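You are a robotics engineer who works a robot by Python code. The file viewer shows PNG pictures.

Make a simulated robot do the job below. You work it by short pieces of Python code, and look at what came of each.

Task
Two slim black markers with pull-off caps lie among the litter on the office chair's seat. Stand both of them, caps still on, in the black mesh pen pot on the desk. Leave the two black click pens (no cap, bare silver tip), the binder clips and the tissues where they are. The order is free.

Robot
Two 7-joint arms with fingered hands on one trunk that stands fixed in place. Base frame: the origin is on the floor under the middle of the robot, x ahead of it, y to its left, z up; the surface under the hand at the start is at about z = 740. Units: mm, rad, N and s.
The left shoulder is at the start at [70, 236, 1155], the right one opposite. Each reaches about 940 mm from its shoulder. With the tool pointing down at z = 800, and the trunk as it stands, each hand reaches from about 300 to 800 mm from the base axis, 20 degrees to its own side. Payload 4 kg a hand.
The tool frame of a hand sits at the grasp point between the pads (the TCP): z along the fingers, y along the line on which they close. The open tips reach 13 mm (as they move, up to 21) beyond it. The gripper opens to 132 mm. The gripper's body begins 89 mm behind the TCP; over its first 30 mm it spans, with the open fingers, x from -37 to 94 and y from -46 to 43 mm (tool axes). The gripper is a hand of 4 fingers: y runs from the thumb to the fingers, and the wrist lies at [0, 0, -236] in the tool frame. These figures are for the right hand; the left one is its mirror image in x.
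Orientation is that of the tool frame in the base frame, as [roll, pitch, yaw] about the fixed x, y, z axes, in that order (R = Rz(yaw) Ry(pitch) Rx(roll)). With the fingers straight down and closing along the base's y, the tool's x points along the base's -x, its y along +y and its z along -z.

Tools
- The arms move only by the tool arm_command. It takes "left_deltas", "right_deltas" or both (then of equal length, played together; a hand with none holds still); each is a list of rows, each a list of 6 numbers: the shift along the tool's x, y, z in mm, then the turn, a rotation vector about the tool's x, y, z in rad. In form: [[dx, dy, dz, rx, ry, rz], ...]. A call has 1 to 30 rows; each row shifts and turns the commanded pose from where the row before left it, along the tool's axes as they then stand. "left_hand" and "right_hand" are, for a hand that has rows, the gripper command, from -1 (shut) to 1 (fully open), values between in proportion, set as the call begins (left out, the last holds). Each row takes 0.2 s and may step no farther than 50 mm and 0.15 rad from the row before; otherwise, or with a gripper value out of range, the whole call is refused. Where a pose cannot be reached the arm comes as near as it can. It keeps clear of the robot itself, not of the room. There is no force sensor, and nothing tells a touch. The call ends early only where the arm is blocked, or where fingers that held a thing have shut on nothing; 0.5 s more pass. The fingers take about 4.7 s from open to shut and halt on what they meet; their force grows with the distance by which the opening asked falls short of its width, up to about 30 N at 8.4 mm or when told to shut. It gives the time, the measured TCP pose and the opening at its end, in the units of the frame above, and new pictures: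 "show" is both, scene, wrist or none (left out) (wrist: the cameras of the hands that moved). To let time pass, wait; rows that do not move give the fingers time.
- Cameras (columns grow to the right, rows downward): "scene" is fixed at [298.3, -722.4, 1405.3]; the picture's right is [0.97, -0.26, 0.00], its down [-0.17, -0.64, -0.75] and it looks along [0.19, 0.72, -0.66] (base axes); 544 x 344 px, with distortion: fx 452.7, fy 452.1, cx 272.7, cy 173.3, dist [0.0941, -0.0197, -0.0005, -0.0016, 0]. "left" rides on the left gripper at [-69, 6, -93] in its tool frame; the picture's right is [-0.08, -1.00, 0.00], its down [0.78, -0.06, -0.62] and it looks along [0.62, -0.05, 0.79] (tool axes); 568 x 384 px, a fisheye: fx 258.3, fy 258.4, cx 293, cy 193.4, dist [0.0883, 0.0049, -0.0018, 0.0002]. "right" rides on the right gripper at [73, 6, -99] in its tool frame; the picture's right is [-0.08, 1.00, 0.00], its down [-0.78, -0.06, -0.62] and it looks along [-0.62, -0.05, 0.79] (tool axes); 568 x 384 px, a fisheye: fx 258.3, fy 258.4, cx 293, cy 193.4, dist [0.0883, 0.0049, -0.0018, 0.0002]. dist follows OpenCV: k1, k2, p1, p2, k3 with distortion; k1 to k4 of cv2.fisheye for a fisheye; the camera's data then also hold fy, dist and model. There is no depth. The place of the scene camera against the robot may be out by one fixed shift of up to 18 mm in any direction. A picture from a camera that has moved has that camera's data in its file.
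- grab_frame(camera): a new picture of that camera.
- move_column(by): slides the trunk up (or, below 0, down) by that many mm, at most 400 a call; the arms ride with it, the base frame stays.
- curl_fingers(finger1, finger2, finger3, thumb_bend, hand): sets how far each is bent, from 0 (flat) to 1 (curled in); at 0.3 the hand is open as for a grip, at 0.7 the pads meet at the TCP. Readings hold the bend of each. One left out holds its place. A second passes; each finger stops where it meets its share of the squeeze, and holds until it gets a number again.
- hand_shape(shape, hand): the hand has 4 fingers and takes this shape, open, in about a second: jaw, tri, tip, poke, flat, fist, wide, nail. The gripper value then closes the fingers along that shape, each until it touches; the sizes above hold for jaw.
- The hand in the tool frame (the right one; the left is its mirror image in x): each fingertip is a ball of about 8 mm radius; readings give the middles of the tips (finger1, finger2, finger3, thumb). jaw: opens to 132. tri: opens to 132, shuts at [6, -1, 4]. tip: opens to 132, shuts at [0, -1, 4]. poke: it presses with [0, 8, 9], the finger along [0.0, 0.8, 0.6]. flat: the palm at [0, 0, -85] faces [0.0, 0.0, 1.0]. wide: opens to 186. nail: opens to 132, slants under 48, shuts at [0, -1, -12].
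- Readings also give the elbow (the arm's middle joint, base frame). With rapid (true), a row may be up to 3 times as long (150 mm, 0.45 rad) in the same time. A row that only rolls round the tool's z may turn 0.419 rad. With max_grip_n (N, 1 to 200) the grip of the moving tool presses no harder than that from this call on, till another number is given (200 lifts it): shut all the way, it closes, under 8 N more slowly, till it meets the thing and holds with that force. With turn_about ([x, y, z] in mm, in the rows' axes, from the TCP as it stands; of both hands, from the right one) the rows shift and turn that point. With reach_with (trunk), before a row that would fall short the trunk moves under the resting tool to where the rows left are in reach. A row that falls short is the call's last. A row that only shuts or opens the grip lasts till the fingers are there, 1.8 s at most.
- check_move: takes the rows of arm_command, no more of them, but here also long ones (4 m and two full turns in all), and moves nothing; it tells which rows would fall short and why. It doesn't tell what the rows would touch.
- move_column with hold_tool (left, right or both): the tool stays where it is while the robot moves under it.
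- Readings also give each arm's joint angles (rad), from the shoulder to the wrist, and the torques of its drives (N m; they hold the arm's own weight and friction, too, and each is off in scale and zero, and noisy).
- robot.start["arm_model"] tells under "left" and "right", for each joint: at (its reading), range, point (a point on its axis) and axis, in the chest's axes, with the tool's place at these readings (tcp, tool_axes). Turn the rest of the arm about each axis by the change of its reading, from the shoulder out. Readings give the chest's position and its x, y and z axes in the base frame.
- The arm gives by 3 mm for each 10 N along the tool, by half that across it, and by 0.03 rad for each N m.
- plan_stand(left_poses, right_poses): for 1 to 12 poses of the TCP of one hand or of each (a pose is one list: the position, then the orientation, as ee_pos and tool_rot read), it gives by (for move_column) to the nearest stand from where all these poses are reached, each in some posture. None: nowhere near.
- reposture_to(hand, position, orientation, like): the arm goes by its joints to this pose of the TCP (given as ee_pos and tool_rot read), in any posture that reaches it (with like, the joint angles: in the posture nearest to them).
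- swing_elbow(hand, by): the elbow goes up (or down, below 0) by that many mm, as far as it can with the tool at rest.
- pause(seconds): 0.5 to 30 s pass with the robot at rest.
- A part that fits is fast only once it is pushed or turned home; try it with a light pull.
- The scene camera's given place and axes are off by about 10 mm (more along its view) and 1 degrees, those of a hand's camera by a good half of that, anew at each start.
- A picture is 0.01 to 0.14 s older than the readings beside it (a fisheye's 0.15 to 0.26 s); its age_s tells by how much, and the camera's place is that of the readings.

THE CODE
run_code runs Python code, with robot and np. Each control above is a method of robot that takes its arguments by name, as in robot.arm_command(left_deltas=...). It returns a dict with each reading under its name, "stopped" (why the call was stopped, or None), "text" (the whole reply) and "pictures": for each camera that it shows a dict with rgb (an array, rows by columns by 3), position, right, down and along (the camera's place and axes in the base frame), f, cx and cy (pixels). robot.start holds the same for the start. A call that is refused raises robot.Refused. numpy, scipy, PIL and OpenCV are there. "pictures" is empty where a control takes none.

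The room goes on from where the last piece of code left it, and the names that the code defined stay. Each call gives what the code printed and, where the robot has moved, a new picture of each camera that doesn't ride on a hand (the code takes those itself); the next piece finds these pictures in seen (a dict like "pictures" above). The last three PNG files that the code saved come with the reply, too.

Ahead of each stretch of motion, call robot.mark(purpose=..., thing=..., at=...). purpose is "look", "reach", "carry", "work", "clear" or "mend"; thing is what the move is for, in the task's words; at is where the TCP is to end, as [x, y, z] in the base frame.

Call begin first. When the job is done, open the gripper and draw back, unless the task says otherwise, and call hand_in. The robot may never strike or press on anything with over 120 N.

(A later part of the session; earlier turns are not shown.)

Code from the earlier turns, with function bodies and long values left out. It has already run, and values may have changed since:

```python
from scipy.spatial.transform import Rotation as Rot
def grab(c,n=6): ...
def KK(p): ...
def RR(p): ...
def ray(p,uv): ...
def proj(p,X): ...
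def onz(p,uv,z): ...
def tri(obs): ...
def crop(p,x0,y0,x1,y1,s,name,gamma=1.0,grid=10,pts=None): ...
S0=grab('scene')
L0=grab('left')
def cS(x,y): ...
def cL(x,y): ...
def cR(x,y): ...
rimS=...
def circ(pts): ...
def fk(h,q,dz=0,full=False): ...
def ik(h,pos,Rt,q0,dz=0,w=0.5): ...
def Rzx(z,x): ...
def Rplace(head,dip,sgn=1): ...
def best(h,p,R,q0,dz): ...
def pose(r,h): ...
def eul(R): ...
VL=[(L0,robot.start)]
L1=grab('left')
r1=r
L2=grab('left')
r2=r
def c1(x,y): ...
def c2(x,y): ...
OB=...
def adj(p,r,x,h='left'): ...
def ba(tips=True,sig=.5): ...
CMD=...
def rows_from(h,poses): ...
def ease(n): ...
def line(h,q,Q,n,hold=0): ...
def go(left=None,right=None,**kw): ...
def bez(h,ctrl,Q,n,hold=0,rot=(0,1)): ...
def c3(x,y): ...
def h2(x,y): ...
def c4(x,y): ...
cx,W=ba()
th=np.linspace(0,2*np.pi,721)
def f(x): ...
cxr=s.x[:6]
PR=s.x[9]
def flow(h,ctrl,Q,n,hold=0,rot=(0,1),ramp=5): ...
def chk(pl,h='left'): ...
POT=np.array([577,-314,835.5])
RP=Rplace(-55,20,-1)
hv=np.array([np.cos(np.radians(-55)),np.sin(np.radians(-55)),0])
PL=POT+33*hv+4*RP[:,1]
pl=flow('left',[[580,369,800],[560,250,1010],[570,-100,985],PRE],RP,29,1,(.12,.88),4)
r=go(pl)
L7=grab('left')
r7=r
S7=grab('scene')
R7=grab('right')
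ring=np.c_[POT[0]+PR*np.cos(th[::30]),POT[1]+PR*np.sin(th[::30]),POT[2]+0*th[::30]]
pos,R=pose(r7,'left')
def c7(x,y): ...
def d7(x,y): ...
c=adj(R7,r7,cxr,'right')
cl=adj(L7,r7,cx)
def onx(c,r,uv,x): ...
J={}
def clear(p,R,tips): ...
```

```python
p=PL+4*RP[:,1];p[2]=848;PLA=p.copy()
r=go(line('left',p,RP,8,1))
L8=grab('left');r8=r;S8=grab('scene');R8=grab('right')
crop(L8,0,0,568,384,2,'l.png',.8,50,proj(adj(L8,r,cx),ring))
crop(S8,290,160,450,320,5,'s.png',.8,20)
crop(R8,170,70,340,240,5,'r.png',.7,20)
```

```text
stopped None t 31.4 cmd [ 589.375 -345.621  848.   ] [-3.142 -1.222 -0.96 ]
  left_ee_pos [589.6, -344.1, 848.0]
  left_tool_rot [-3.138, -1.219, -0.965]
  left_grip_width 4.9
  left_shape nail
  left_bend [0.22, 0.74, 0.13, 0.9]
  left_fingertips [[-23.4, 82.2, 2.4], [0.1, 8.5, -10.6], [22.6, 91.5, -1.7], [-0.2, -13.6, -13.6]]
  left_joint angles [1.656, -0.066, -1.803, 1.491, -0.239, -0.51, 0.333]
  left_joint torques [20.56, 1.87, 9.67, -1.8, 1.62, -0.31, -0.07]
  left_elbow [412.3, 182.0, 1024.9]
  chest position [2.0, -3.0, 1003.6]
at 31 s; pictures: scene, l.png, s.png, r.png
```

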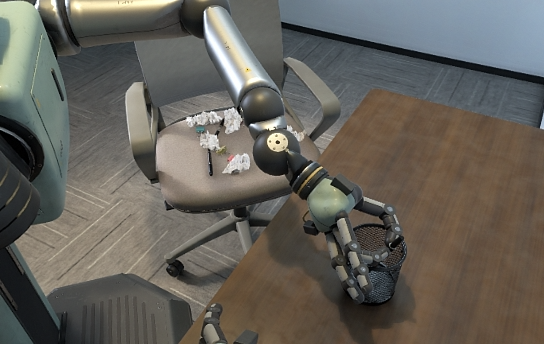

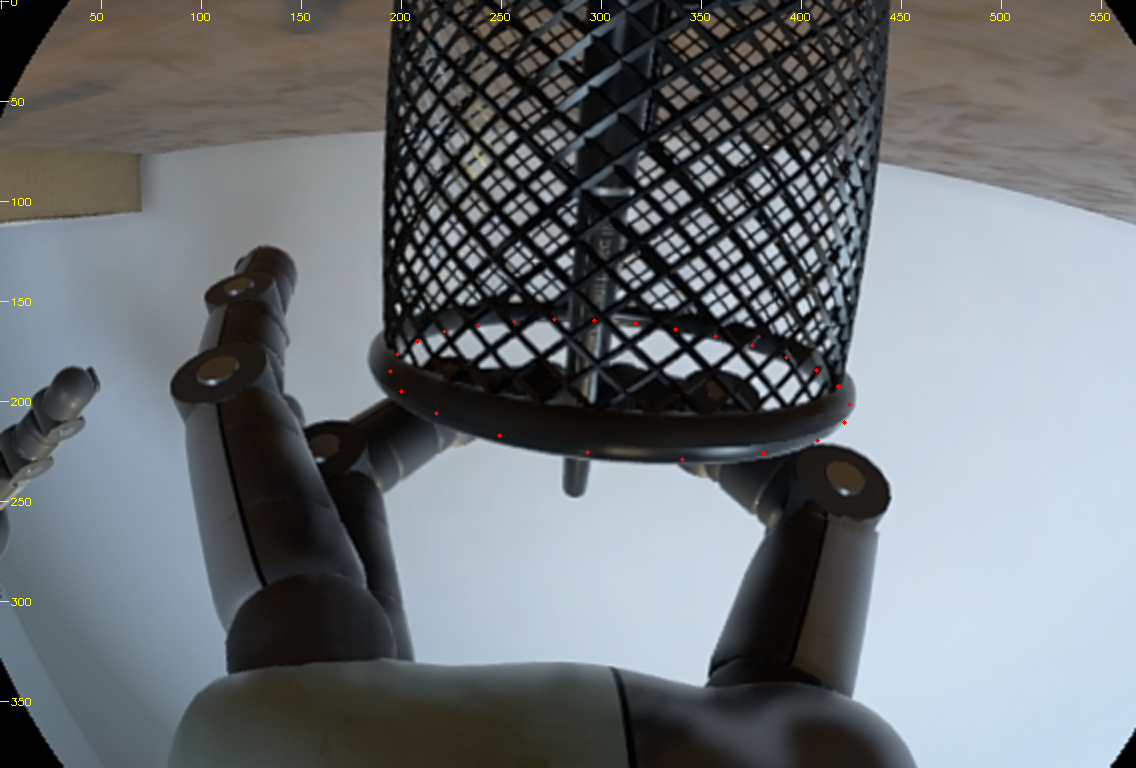

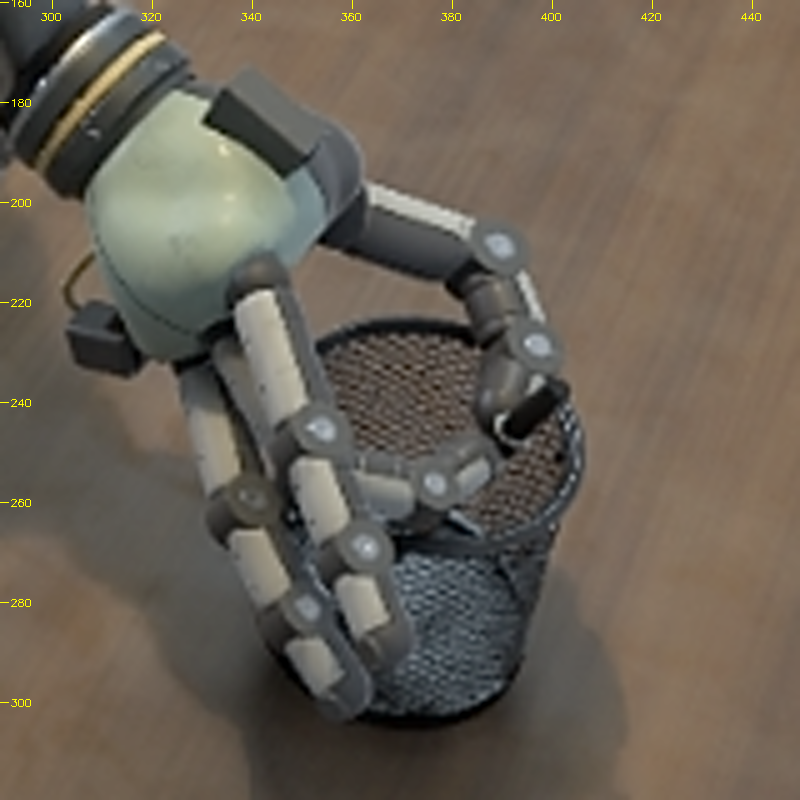

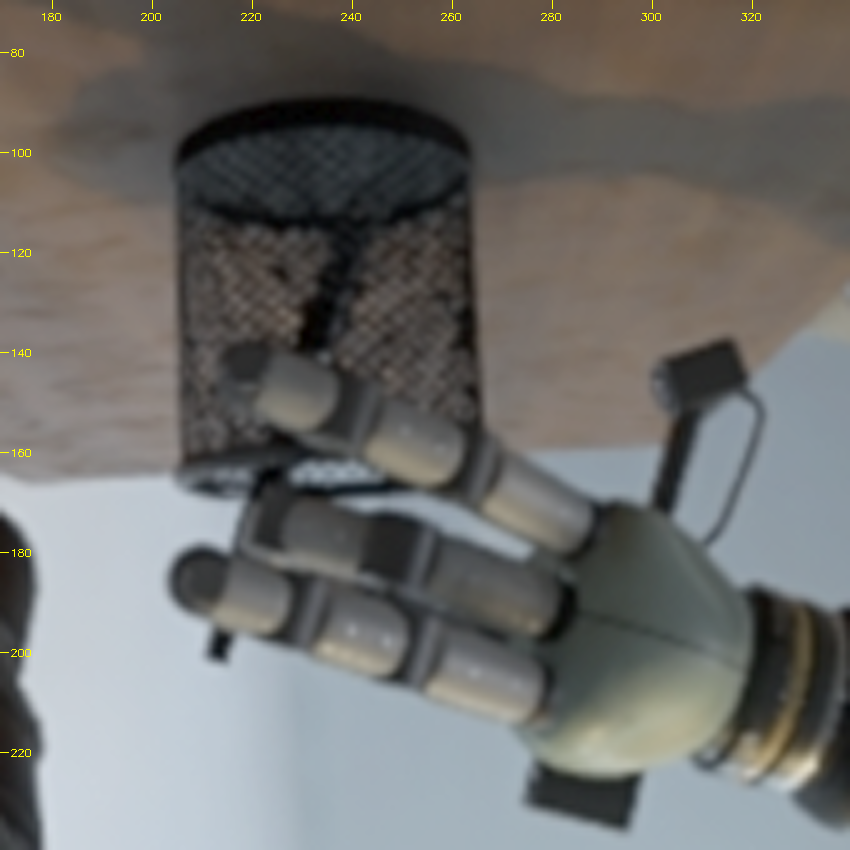

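```python
p=PLA+[0,0,-4]
robot.mark(purpose='clear',thing='first black marker',at=p.round().tolist())
r=go([(p,RP)]*5,left_hand=-0.64)
L9=grab('left');r9=r;S9=grab('scene');R9=grab('right')
crop(L9,0,0,568,384,2,'l.png',.8,50)
crop(S9,290,160,450,320,5,'s.png',.8,20)
crop(R9,170,70,340,240,5,'r.png',.7,20)
```

```text
stopped None t 32.9 cmd [ 589.375 -345.621  844.   ] [-3.142 -1.222 -0.96 ]
  left_ee_pos [590.1, -344.8, 844.3]
  left_tool_rot [-3.138, -1.219, -0.965]
  left_grip_width 24.1
  left_shape nail
  left_bend [0.02, 0.68, 0.04, 0.51]
  left_fingertips [[-22.3, 101.4, -9.9], [0.6, 20.0, -11.2], [22.2, 99.2, -8.9], [-0.1, -21.5, -12.3]]
  left_joint angles [1.649, -0.066, -1.808, 1.487, -0.23, -0.511, 0.328]
  left_joint torques [20.69, 1.3, 9.63, -1.91, 1.57, -0.24, -0.08]
  left_elbow [412.0, 180.0, 1024.5]
  chest position [2.0, -3.0, 1003.6]
at 33 s; pictures: scene, l.png, s.png, r.png
```

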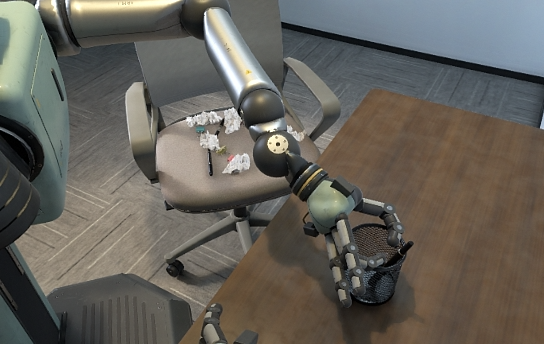

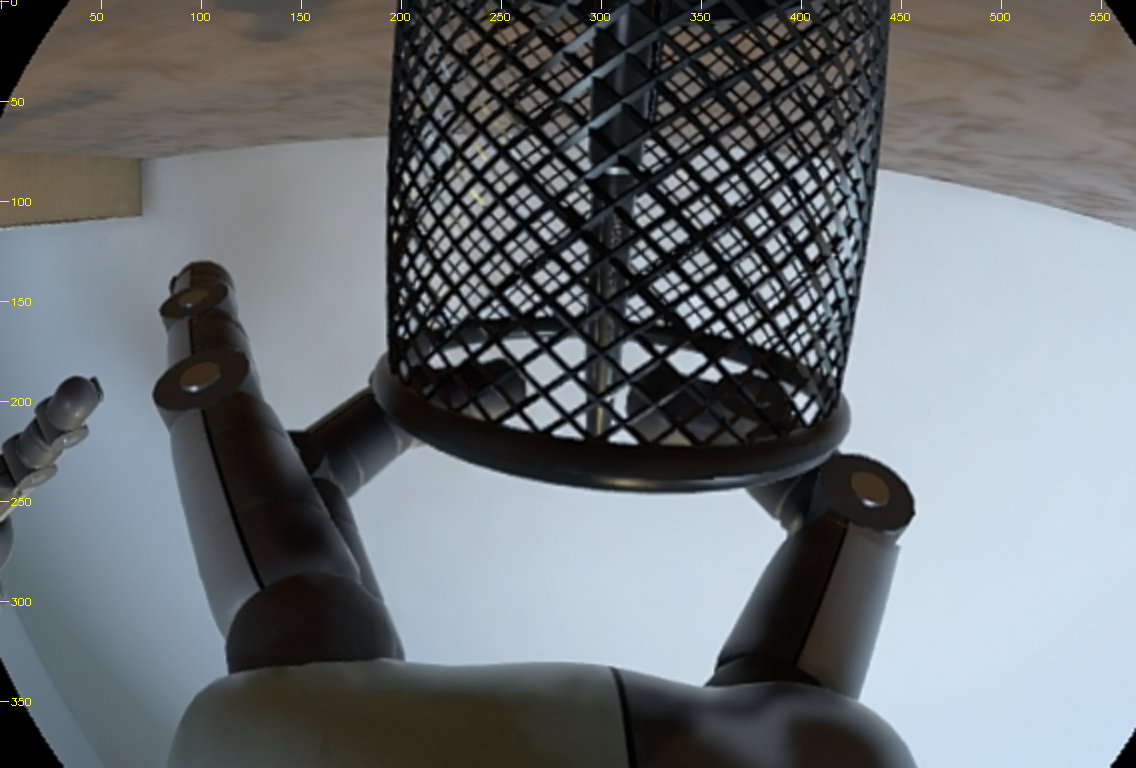

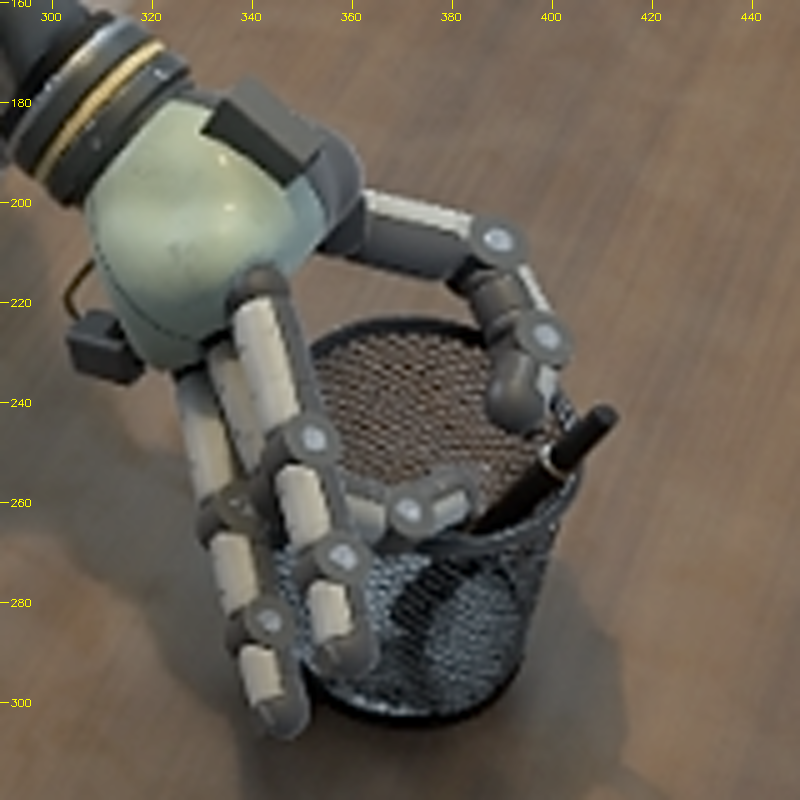

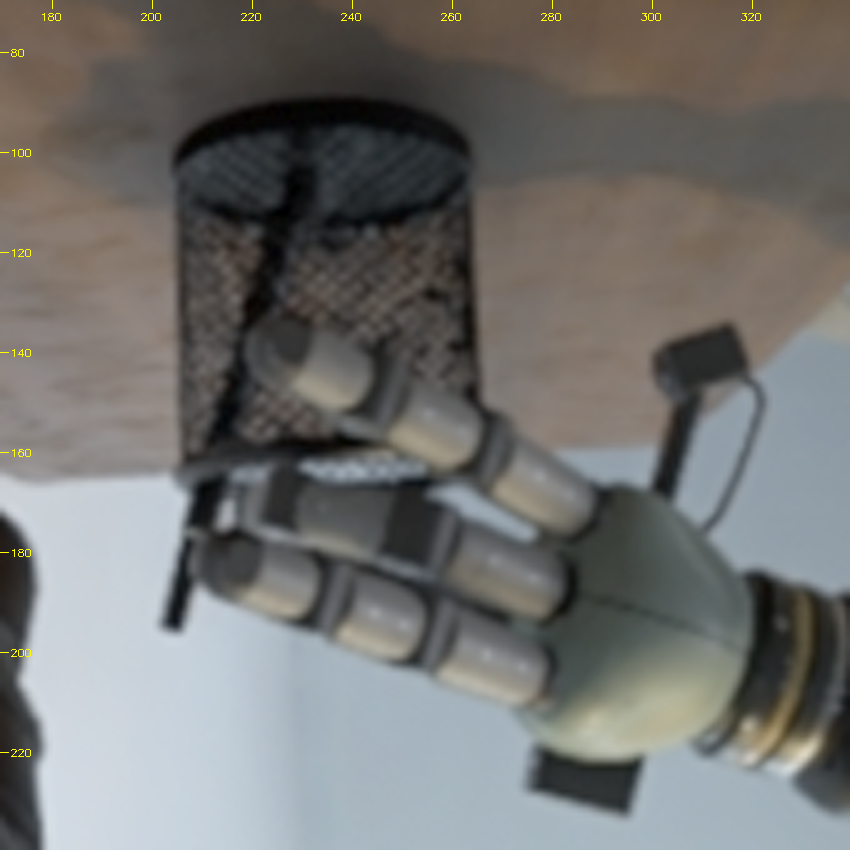

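```python
c0=adj(L0,robot.start,cx);c1_=adj(L1,r1,cx);c2_=adj(L2,r2,cx)
print([onz(c0,cL(*u),473).round(1) for u in [(1024,591),(891,567),(730,527),(685,521)]])
print([onz(c1_,c1(*u),473).round(1) for u in [(96,161),(208,71),(300,0)]])
print([onz(c2_,u,473).round(1) for u in [h2(348,81),c2(96,63),c2(168,0)]])
Bring=np.array([409,382.5,473]);RB=Rzx([0,0,-1],[-.155,-.988,0])
for n,us in [('pink',[(248,177),(340,177),(252,233)]),('tissue',[(76,226),(62,288),(165,238),(230,262)]),('yellow',[(318,45),(318,0),(345,75)])]:
    print(n,[(RB.T@(onz(c2_,c2(*u),473)-Bring))[:2].round() for u in us])
print('bluetissue',[(RB.T@(onz(c0,cL(*u),480)-Bring))[:2].round() for u in [(710,470),(680,525),(640,553),(580,572)]])
GB=Bring-12*RB[:,0];PB=GB.copy();PB[2]=550
p0=CMD['left'][0]
pl=flow('left',[p0-50*hv+[0,0,110],[500,0,960],[420,385,930],[PB[0],PB[1],730],PB],RB,29,1,(.1,.88),4)
chk(pl)
q=np.array(r['left_joint angles'])
for p,R in pl[:4]+pl[4::2]:
    q,e=ik('left',p,R,q,-150);print(p.round(),(p+R@[-95,5,-110]).round(),(p+R@[0,105,-10]).round(),q,round(e))
```

```text
[array([403. , 333.8, 473. ]), array([407.3, 383.6, 473. ]), array([417.4, 443.2, 473. ]), array([418.5, 459.6, 473. ])]
[array([400.3, 332.3, 473. ]), array([406.9, 380.6, 473. ]), array([411.6, 418.1, 473. ])]
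[array([400.7, 334.4, 473. ]), array([408.9, 380.9, 473. ]), array([411.8, 407.8, 473. ])]
pink [array([-15., -52.]), array([-37., -67.]), array([ -6., -66.])]
tissue [array([ 36., -33.]), array([ 52., -45.]), array([ 16., -52.]), array([  4., -69.])]
yellow [array([-52., -33.]), array([-59., -23.]), array([-54., -44.])]
bluetissue [array([-73., -19.]), array([-79.,   3.]), array([-91.,  16.]), array([-111.,   28.])]
max step 40.207251721548936 0.09067207177516128
every row is in reach
left fingertips at the last pose, as now bent (base frame): [[315.0, 433.0, 560.0], [391.0, 398.0, 561.0], [309.0, 387.0, 559.0], [433.0, 391.0, 563.0]]
[ 588. -344.  848.] [ 506. -235.  797.] [ 497. -396.  852.] [ 1.651 -0.076 -1.801  1.474 -0.24  -0.509  0.334] 0
[ 584. -336.  861.] [ 502. -228.  809.] [ 493. -389.  864.] [ 1.672 -0.05  -1.782  1.517 -0.268 -0.517  0.352] 0
[ 578. -319.  878.] [ 496. -210.  826.] [ 486. -371.  881.] [ 1.702  0.005 -1.757  1.597 -0.306 -0.532  0.379] 0
[ 569. -289.  895.] [ 487. -181.  843.] [ 477. -342.  898.] [ 1.736  0.093 -1.734  1.713 -0.345 -0.548  0.41 ] 0
[ 559. -253.  908.] [ 478. -143.  858.] [ 467. -304.  911.] [ 1.775  0.197 -1.717  1.833 -0.393 -0.536  0.44 ] 0
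[ 540. -176.  922.] [463. -58. 885.] [ 446. -223.  923.] [ 1.869  0.406 -1.7    2.016 -0.508 -0.404  0.478] 0
[522. -98. 927.] [452.  28. 905.] [ 425. -139.  925.] [ 1.959  0.611 -1.697  2.137 -0.61  -0.2    0.447] 0
[505. -19. 924.] [444. 113. 923.] [404. -53. 920.] [ 2.044  0.794 -1.707  2.197 -0.722  0.039  0.346] 0
[487.  59. 915.] [439. 194. 935.] [385.  34. 910.] [ 2.127  0.938 -1.736  2.211 -0.867  0.261  0.178] 0
[471. 135. 897.] [435. 269. 941.] [366. 121. 893.] [ 2.201  1.04  -1.788  2.197 -1.046  0.419 -0.051] 0
[454. 209. 871.] [431. 338. 935.] [349. 204. 869.] [ 2.251  1.112 -1.86   2.174 -1.237  0.48  -0.313] 0
[439. 278. 832.] [428. 397. 915.] [334. 281. 834.] [ 2.259  1.174 -1.946  2.157 -1.388  0.436 -0.563] 0
[426. 336. 778.] [425. 444. 875.] [321. 345. 783.] [ 2.212  1.231 -2.04   2.144 -1.452  0.302 -0.756] 0
[417. 374. 709.] [424. 473. 815.] [313. 389. 717.] [ 2.105  1.255 -2.143  2.119 -1.404  0.122 -0.879] 0
[412. 391. 630.] [422. 486. 740.] [308. 408. 640.] [ 1.946  1.239 -2.233  2.055 -1.245 -0.034 -0.957] 0
[411. 394. 570.] [421. 489. 680.] [307. 411. 580.] [ 1.805  1.195 -2.282  1.976 -1.082 -0.108 -1.003] 0
[411. 394. 550.] [421. 489. 660.] [307. 411. 560.] [ 1.756  1.172 -2.294  1.944 -1.027 -0.125 -1.016] 0
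at 33 s; pictures: scene
```

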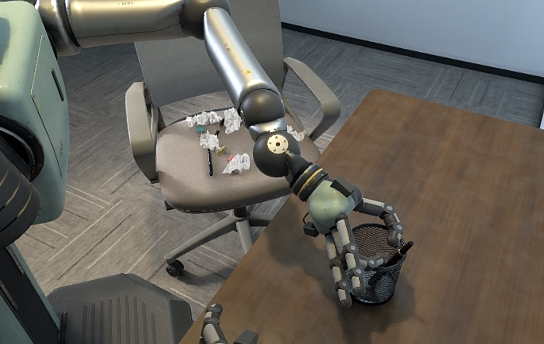

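```python
pl=flow('left',[p0-40*hv+[0,0,120],[500,0,960],[420,385,930],[PB[0],PB[1],730],PB],RB,29,1,(.15,.95),4)
chk(pl)
assert robot.check_move(left_deltas=rows_from('left',pl))['text'].startswith('every')
robot.mark(purpose='reach',thing='second black marker',at=[411,394,462])
r=go(pl,left_hand=-0.69)
L10=grab('left');r10=r;S10=grab('scene');R10=grab('right')
crop(L10,0,0,568,384,2,'l.png',.8,50)
crop(L10,200,0,440,200,5,'l2.png',.8,20)
crop(S10,290,160,450,320,5,'s.png',.8,20)
```

```text
max step 40.387754010343286 0.08841186006413393
every row is in reach
left fingertips at the last pose, as now bent (base frame): [[315.0, 433.0, 560.0], [391.0, 398.0, 561.0], [310.0, 387.0, 559.0], [433.0, 391.0, 563.0]]
stopped None t 39.8 cmd [410.86  394.355 550.   ] [ 3.142  0.    -1.726]
  left_ee_pos [410.6, 393.8, 549.9]
  left_tool_rot [3.14, 0.0, -1.727]
  left_grip_width 20.4
  left_shape nail
  left_bend [0.01, 0.7, 0.01, 0.53]
  left_fingertips [[-23.6, 102.2, -13.1], [-0.5, 18.1, -10.7], [23.0, 102.7, -11.8], [0.1, -20.1, -12.2]]
  left_joint angles [1.639, 1.211, -2.138, 1.939, -1.089, -0.15, -1.044]
  left_joint torques [12.64, -1.05, 7.19, 0.18, -0.2, -0.03, -0.09]
  left_elbow [219.7, 551.3, 998.8]
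  chest position [2.5, -0.3, 1004.0]
at 40 s; pictures: scene, l.png, l2.png, s.png
```

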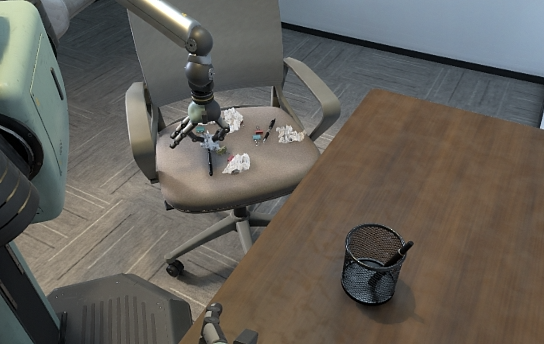

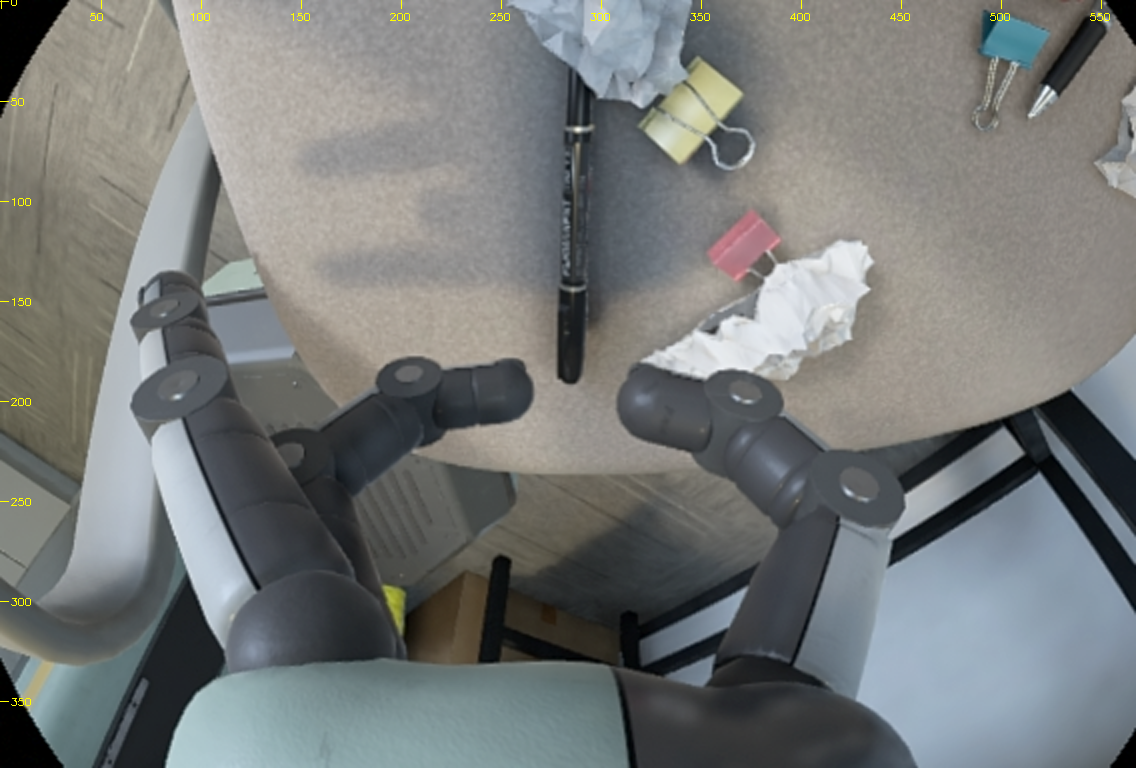

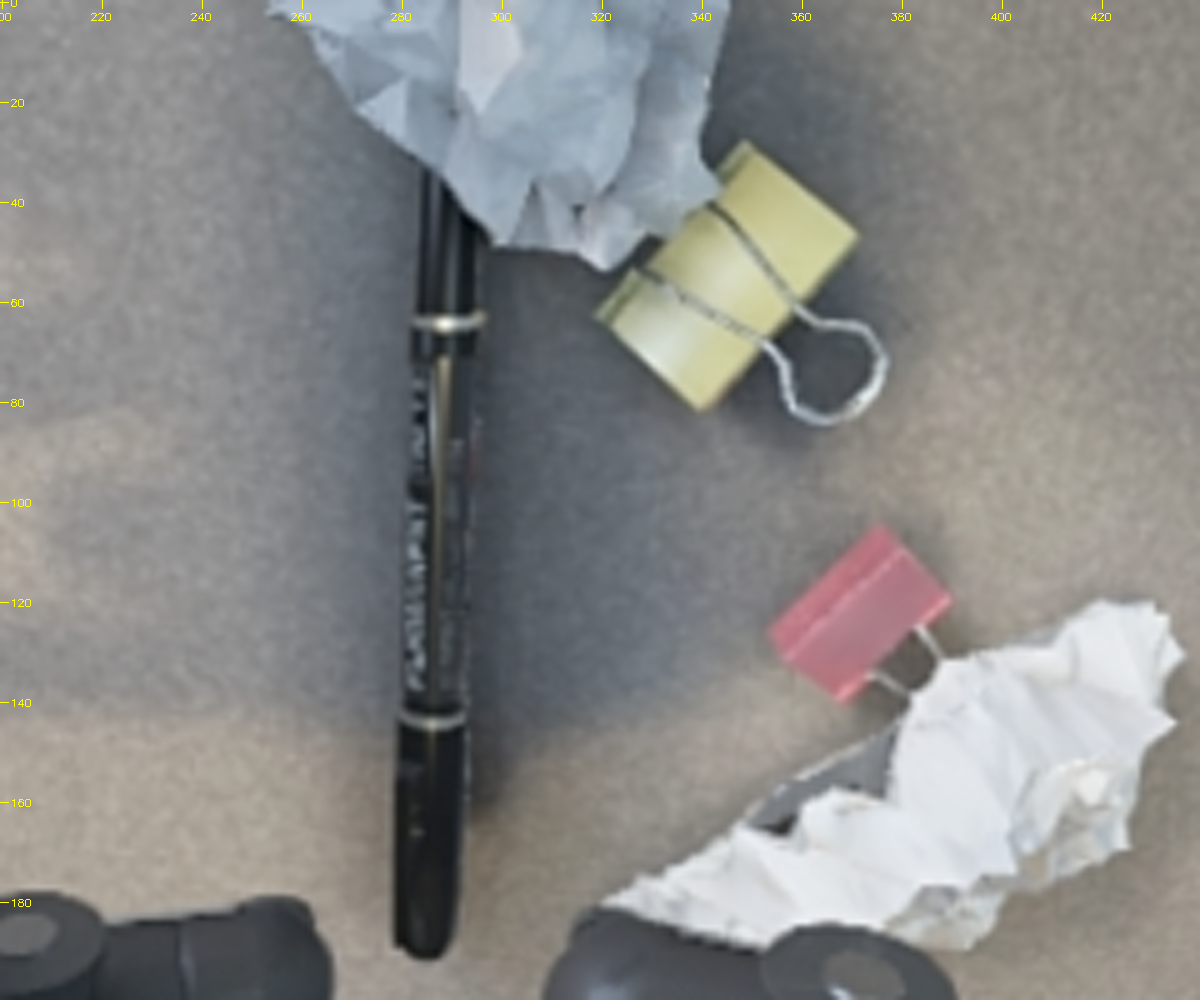

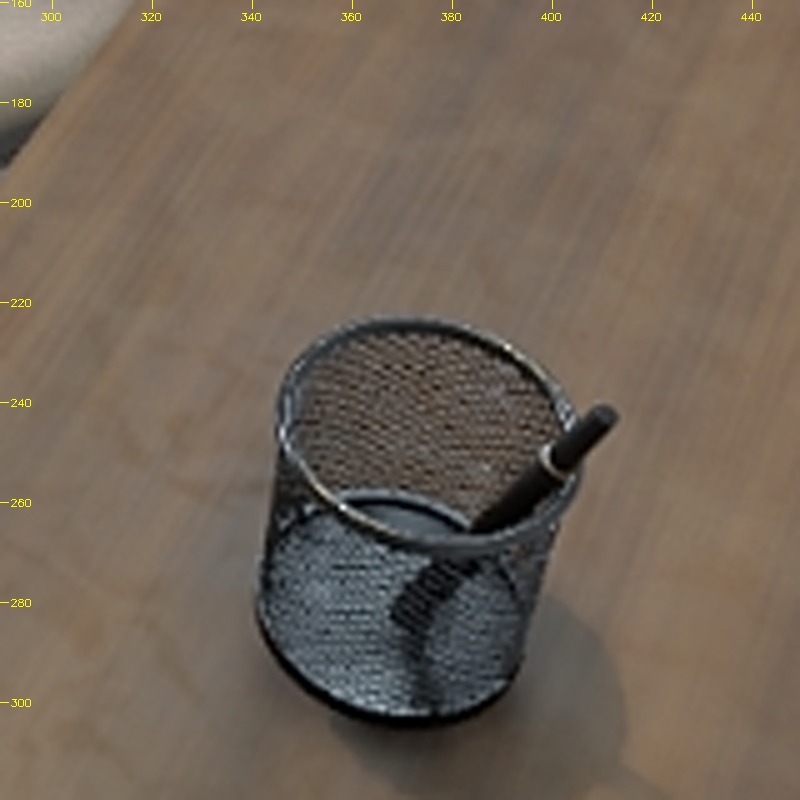

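```python
def c10(x,y): return (200+x/5-.5,y/5-.5)
VL.append((L10,r10))
OB['B_ring'][5]=c10(432,722)
OB['B_ring2']={0:cL(730,527),5:c10(449,323)}
OB['pentip'][5]=h2(1029,119);OB['loop'][5]=h2(985,117);OB['pinkc'][5]=c10(953,597)
OB['pinkd']={1:c1(340,227),2:c2(252,233),3:h2(396,48),5:c10(843,704)}
OB['yel']={1:c1(401,62),2:c2(319,43),5:c10(701,411)}
OB['yel2']={1:c1(505,62),2:c2(439,43),5:c10(859,237)}
cx,W=ba()
pos,R=pose(r10,'left');c=adj(L10,r10,cx);print(R.T@(L10['position']-pos))
for z in [470,473,476,479]:
    a=onz(c,c10(432,722),z);b=onz(c,c10(449,323),z-1);print(z,R.T@(a-pos),R.T@(b-pos),np.linalg.norm(a-b))
for n,us,z in [('pink',[(768,635),(880,524),(843,704)],472),('yellow',[(597,317),(701,411),(825,424)],476),('tissue',[(430,170),(495,245),(605,270)],490),('white',[(620,895),(745,822),(895,720)],472)]:
    print(n,[(R.T@(onz(c,c10(*u),z)-pos))[:2].round() for u in us])
for n,u,x in [('td',(744,392),-11),('tm',(857,487),-11)]: print(n,onx(c,r10,h2(*u),x))
print('gap',onx(c,r10,h2(533,390),0),onx(c,r10,h2(616,402),0))
print('marker A: loop z',W['loop'][2])
```

```text
cam [-12.405  -1.605 -16.952  -0.002  -0.001   0.001] +- [0.653 0.625 0.746 0.002 0.002 0.004] cost 31.340221965100632
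A_ring [543.2 406.  477.1]
A_ring2 [586.5 362.8 476.4]
A_tail [606.5 343.1 473.5]
B_ring [406.8 381.  473.5]
blue [580.  480.2 469.3]
pentip [595.6 450.5 470.9]
penend [670.6 569.9 470.4]
loop [577.3 448.6 465.2]
tisR [526.6 395.  473.3]
tisL [433.7 338.7 466.1]
tis2 [643.3 436.2 470. ]
bluec [593.1 485.9 475.7]
pinkc [491.6 396.4 469.1]
B_ring2 [414.5 441.9 465.9]
pinkd [474.1 378.1 470.3]
yel [448.7 429.9 479.2]
yel2 [470.2 453.7 479.7]
[-69.634   4.738 -93.893]
470 [15.571  2.419 79.904] [-48.348   4.139  80.907] 63.949785425854884
473 [14.036  2.43  76.904] [-48.875   4.124  77.907] 62.94150566517567
476 [12.501  2.441 73.904] [-49.402   4.108  74.907] 61.93322998419317
479 [10.965  2.453 70.904] [-49.929   4.092  71.907] 60.92495858545794
pink [array([ -6., -49.]), array([-26., -63.]), array([  5., -64.])]
yellow [array([-52., -16.]), array([-41., -32.]), array([-41., -50.])]
tissue [array([-71.,   8.]), array([-62.,  -1.]), array([-60., -15.])]
white [array([ 46., -33.]), array([ 29., -52.]), array([  7., -74.])]
td [-11.    -39.022 -17.4  ]
tm [-11.    -56.984 -46.629]
gap [ 0.    11.114 -7.851] [  0.    -10.017 -10.561]
marker A: loop z 465.235073755801
at 40 s; pictures: none, as the robot has not moved
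```

```python
RB2=RB@Rot.from_rotvec([0,0,-.026]).as_matrix()
g=CMD['left'][0]+RB@[1.5,2.5,0];g[2]=460;print(g)
robot.mark(purpose='reach',thing='second black marker',at=g.round().tolist())
r=go(bez('left',[[g[0],g[1],520],[g[0],g[1],485],g],RB2,9,1))
L11=grab('left');r11=r
crop(L11,0,0,568,384,2,'l.png',.8,50)
crop(L11,200,70,400,270,5,'l2.png',.7,20)
```

```text
[408.158 393.261 460.   ]
stopped None t 41.9 cmd [408.158 393.261 460.   ] [-3.142  0.    -1.7  ]
  left_ee_pos [409.9, 393.5, 460.2]
  left_tool_rot [3.14, -0.002, -1.7]
  left_grip_width 20.7
  left_shape nail
  left_bend [0.01, 0.7, 0.01, 0.53]
  left_fingertips [[-23.6, 102.2, -13.1], [-0.5, 18.1, -10.7], [23.0, 102.7, -11.8], [0.4, -20.2, -12.8]]
  left_joint angles [1.384, 1.112, -2.112, 1.765, -0.883, -0.208, -1.096]
  left_joint torques [11.95, 3.41, 5.35, 0.52, -0.17, 0.04, -0.16]
  left_elbow [241.7, 535.0, 951.2]
  chest position [2.4, -0.6, 1003.6]
at 42 s; pictures: scene, l.png, l2.png
```

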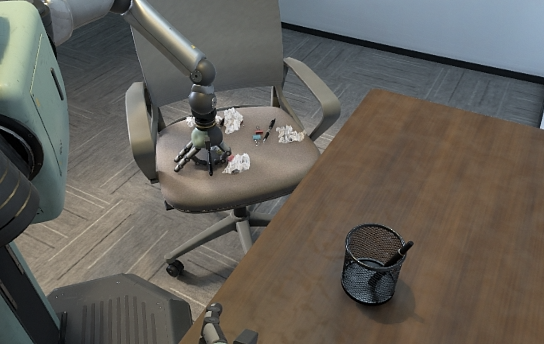

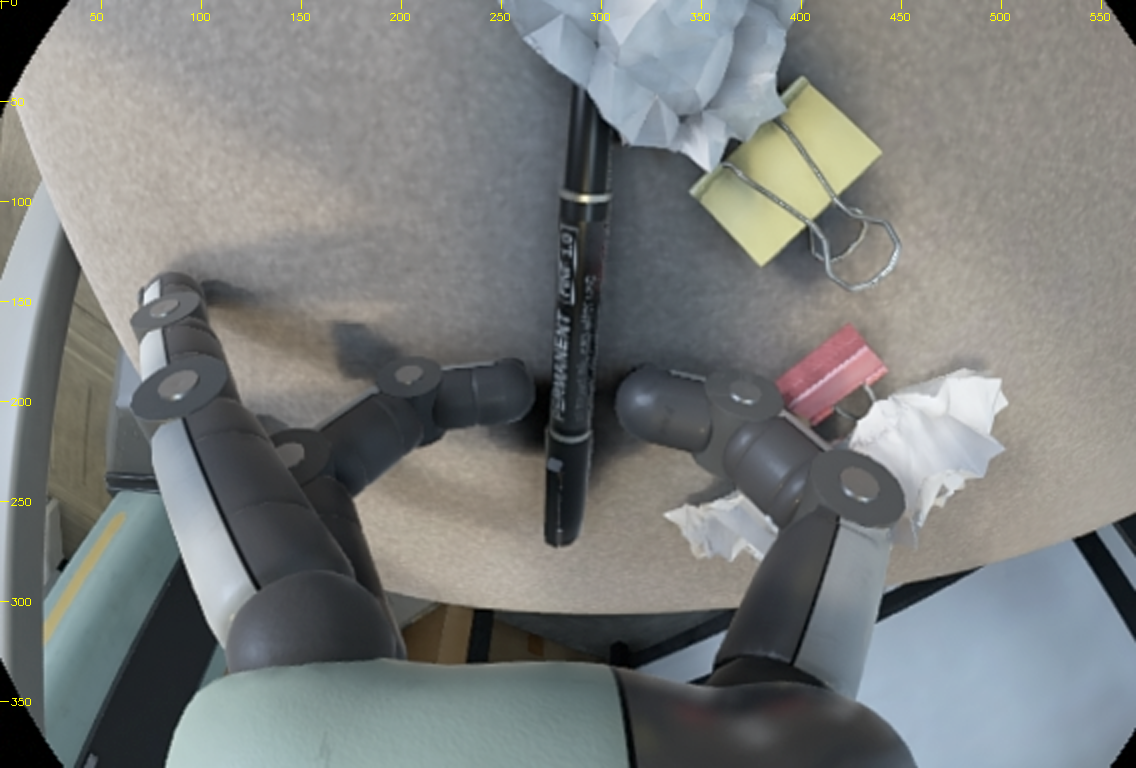

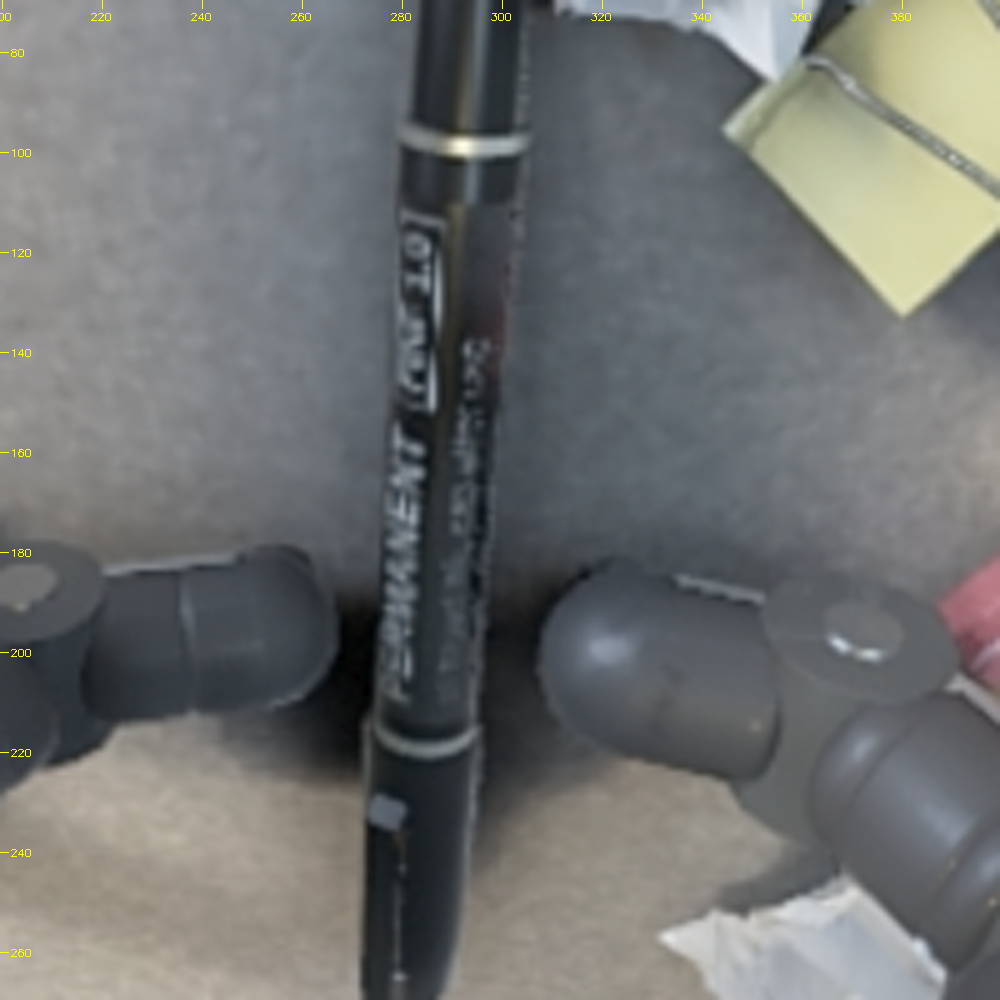

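```python
r=go([CMD['left']],left_hand=-1,max_grip_n=5)
L12=grab('left');r12=r
crop(L12,0,0,568,384,2,'l.png',.8,50)
```

```text
stopped None t 43.4 cmd [408.158 393.261 460.   ] [-3.142  0.    -1.7  ]
  left_ee_pos [407.8, 393.0, 461.0]
  left_tool_rot [3.13, 0.0, -1.699]
  left_grip_width 7.2
  left_shape nail
  left_bend [0.05, 0.74, 0.05, 0.9]
  left_fingertips [[-23.6, 99.1, -8.5], [-0.1, 9.8, -11.1], [23.2, 98.7, -10.0], [0.4, -14.6, -13.1]]
  left_joint angles [1.384, 1.107, -2.112, 1.761, -0.89, -0.201, -1.093]
  left_joint torques [13.85, 2.09, 6.13, -0.5, 0.48, -0.22, -0.09]
  left_elbow [243.2, 532.9, 952.3]
  chest position [2.2, -0.6, 1003.5]
at 43 s; pictures: scene, l.png
```

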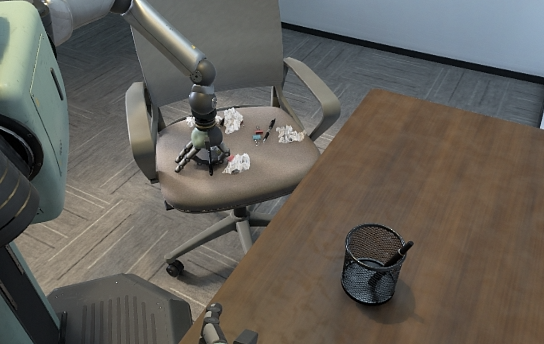

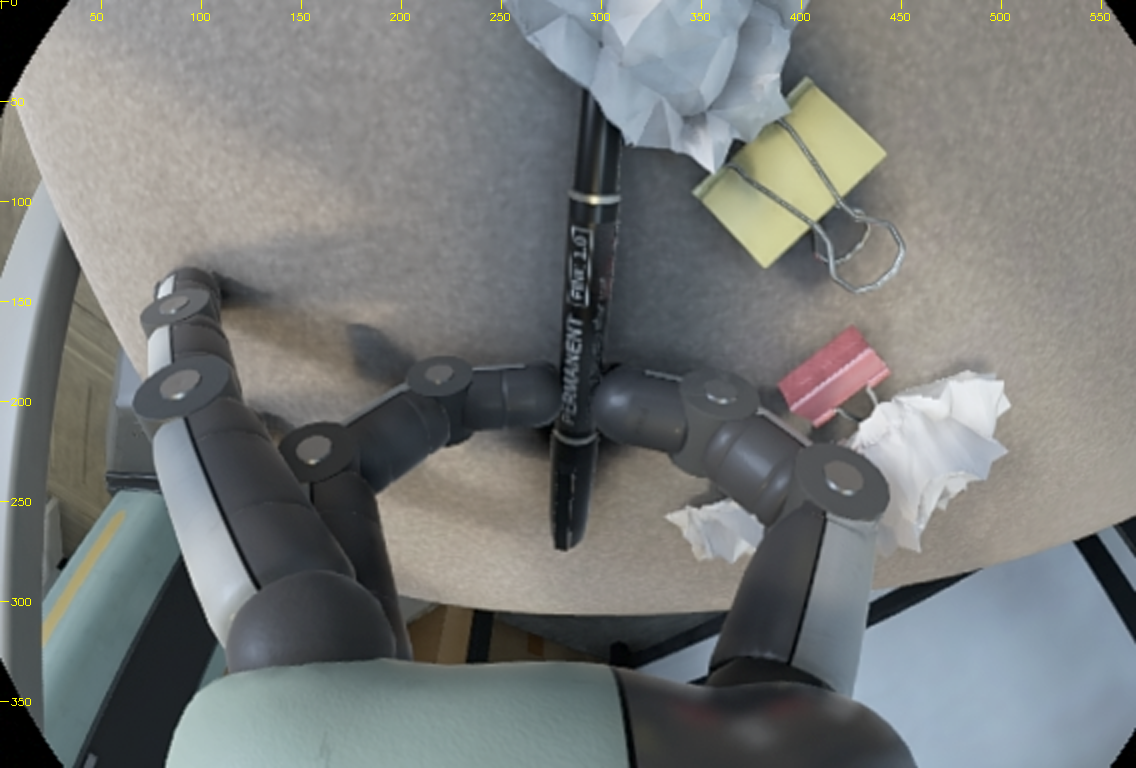

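```python
robot.mark(purpose='carry',thing='second black marker',at=[586,-322,845])
p0=CMD['left'][0]
seq=[(0,0,3),(5,2,3.5),(11,4.5,4),(17,7,6),(21,8,12),(23,8,20),(24,8,28),(24,8,36),(24,8,44),(24,8,52),(24,8,60)]
r=go([(p0+RB2@[a,b,-c],RB2) for a,b,c in seq])
L13=grab('left');r13=r;S13=grab('scene');R13=grab('right')
crop(L13,0,0,568,384,2,'l.png',.8,50)
crop(S13,160,85,310,195,7,'s.png',.8)
crop(R13,170,70,300,220,5,'r.png',.7,20)
```

```text
stopped None t 46.2 cmd [397.123 370.496 520.   ] [-3.142  0.    -1.7  ]
  left_ee_pos [397.6, 371.2, 519.7]
  left_tool_rot [3.14, -0.003, -1.699]
  left_grip_width 4.0
  left_shape nail
  left_bend [0.22, 0.74, 0.23, 0.89]
  left_fingertips [[-23.1, 82.2, 1.7], [0.5, 9.4, -10.7], [23.2, 81.0, 2.2], [0.2, -12.4, -13.2]]
  left_joint angles [1.482, 1.182, -2.051, 1.955, -1.052, -0.23, -0.981]
  left_joint torques [12.55, 1.09, 6.51, 0.22, -0.14, 0.12, -0.11]
  left_elbow [225.6, 546.2, 978.3]
  chest position [2.5, -0.4, 1003.5]
at 46 s; pictures: scene, l.png, s.png, r.png
```

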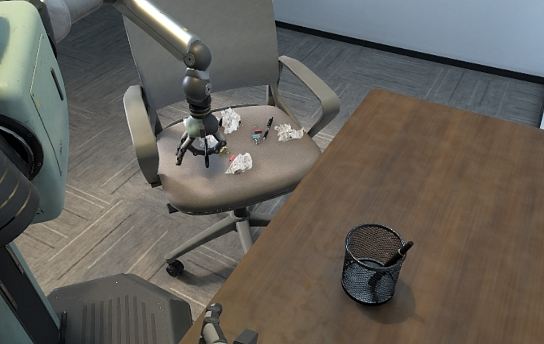

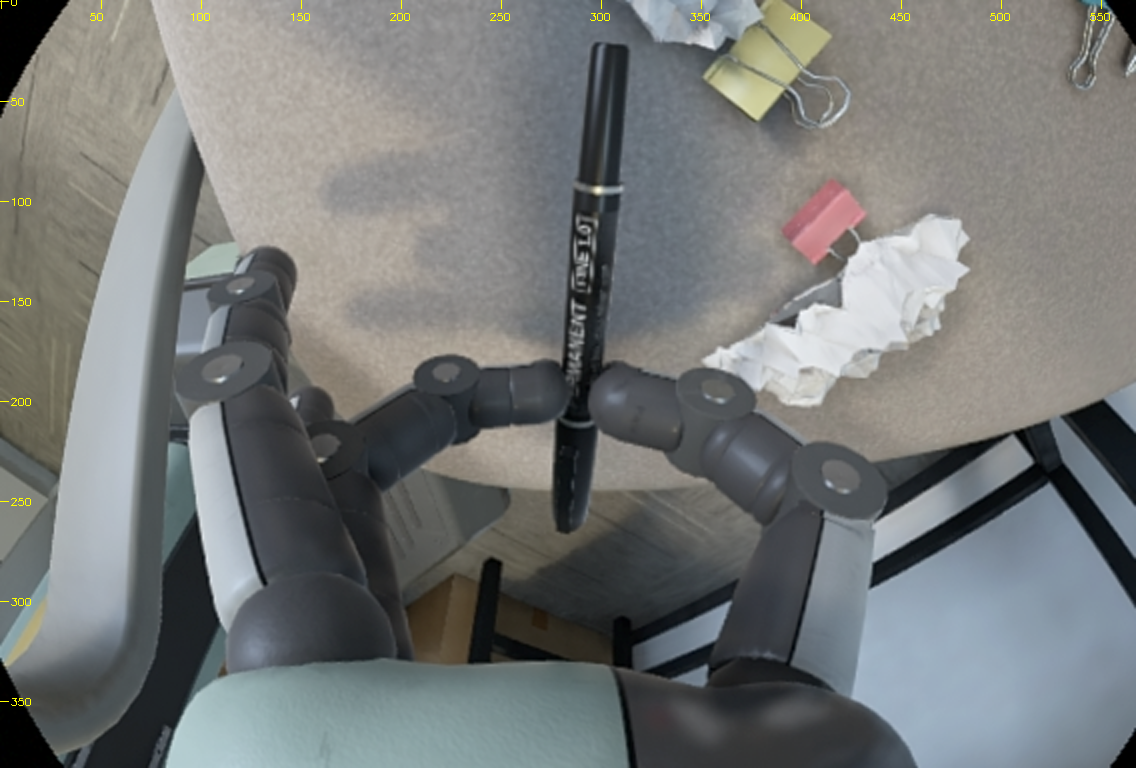

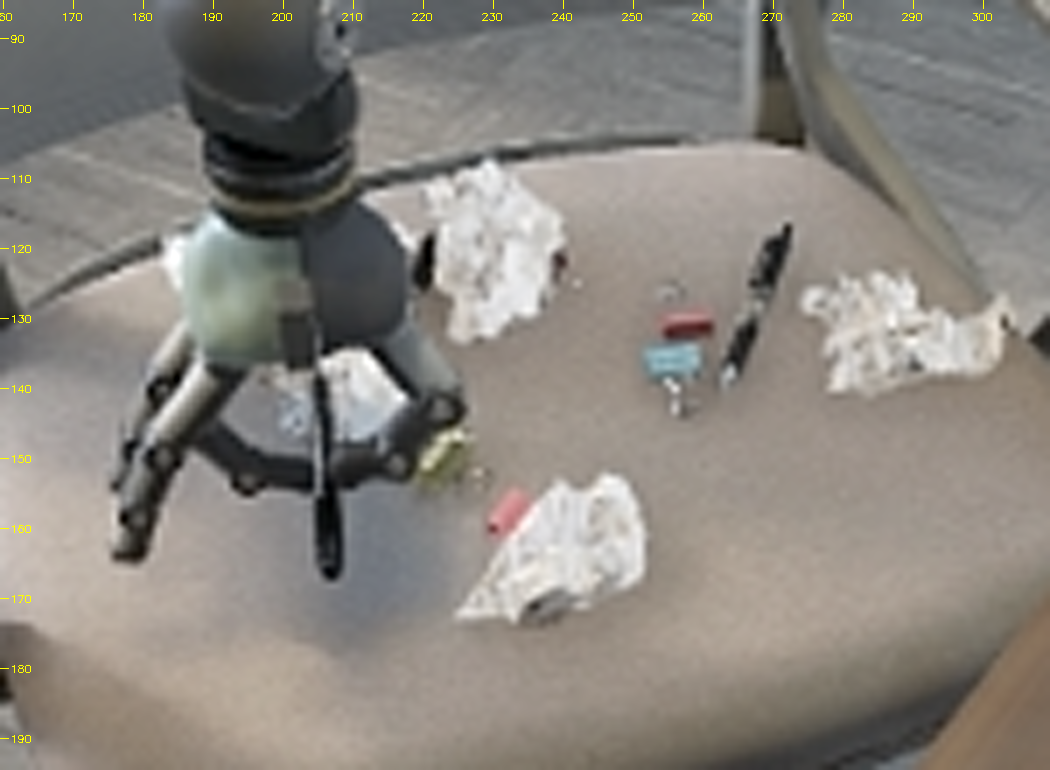

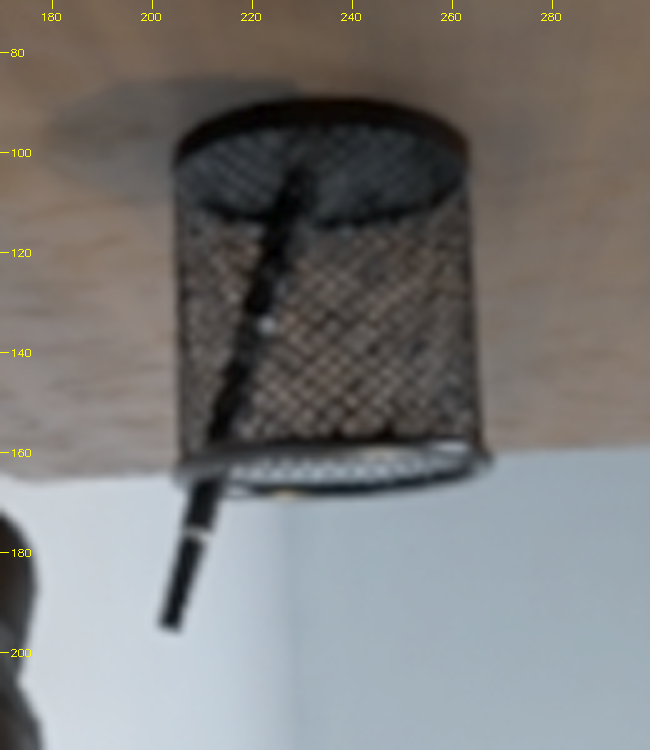

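```python
S14=grab('scene')
def c13(x,y): return (160+x/7-.5,85+y/7-.5)
old=np.array([onz(S0,cS(*u),475)[:2] for u in [(456,566),(692,379),(858,212),(380,700),(430,352),(713,340)]])
new=np.array([onz(S0,c13(*u),475)[:2] for u in [(508,512),(673,358),(789,224),(457,613),(470,343),(688,324)]])
a=old-old.mean(0);b=new-new.mean(0);print('turn deg',np.degrees(np.arctan2((a[:,0]*b[:,1]-a[:,1]*b[:,0]).sum(),(a*b).sum())),'shifts',np.linalg.norm(new-old,axis=1))
d=np.abs(S14['rgb'].astype(int)-S13['rgb'])[50:200,240:345].mean(2);print('change since',d.mean(),d.max())
cr=adj(R13,r13,cxr,'right');off=np.array([1.5,0.5])
top=tri([(S0,(290+607/5-.5,160+410/5-.5+1.5)),(cr,np.array((170+170/5-.5,70+630/5-.5))+off)]);bot=tri([(S0,(290+398/5-.5,160+622/5-.5+1.5)),(cr,np.array((170+302/5-.5,70+165/5-.5))+off)])
print(top[0]-POT,top[1],bot[0]-POT,bot[1],np.linalg.norm(top[0]-bot[0]))
crop(S14,100,0,360,290,3,'s.png',.8,20)
```

```text
turn deg 3.6829900556498605 shifts [ 6.352  6.133 13.61   9.464  2.313  9.36 ]
change since 0.385100529100529 2.0
[ 33.64  -35.801  41.913] [0.266 0.266] [ -2.137  -9.54  -89.02 ] [0.109 0.109] 138.25040063841075
at 46 s; pictures: s.png
```

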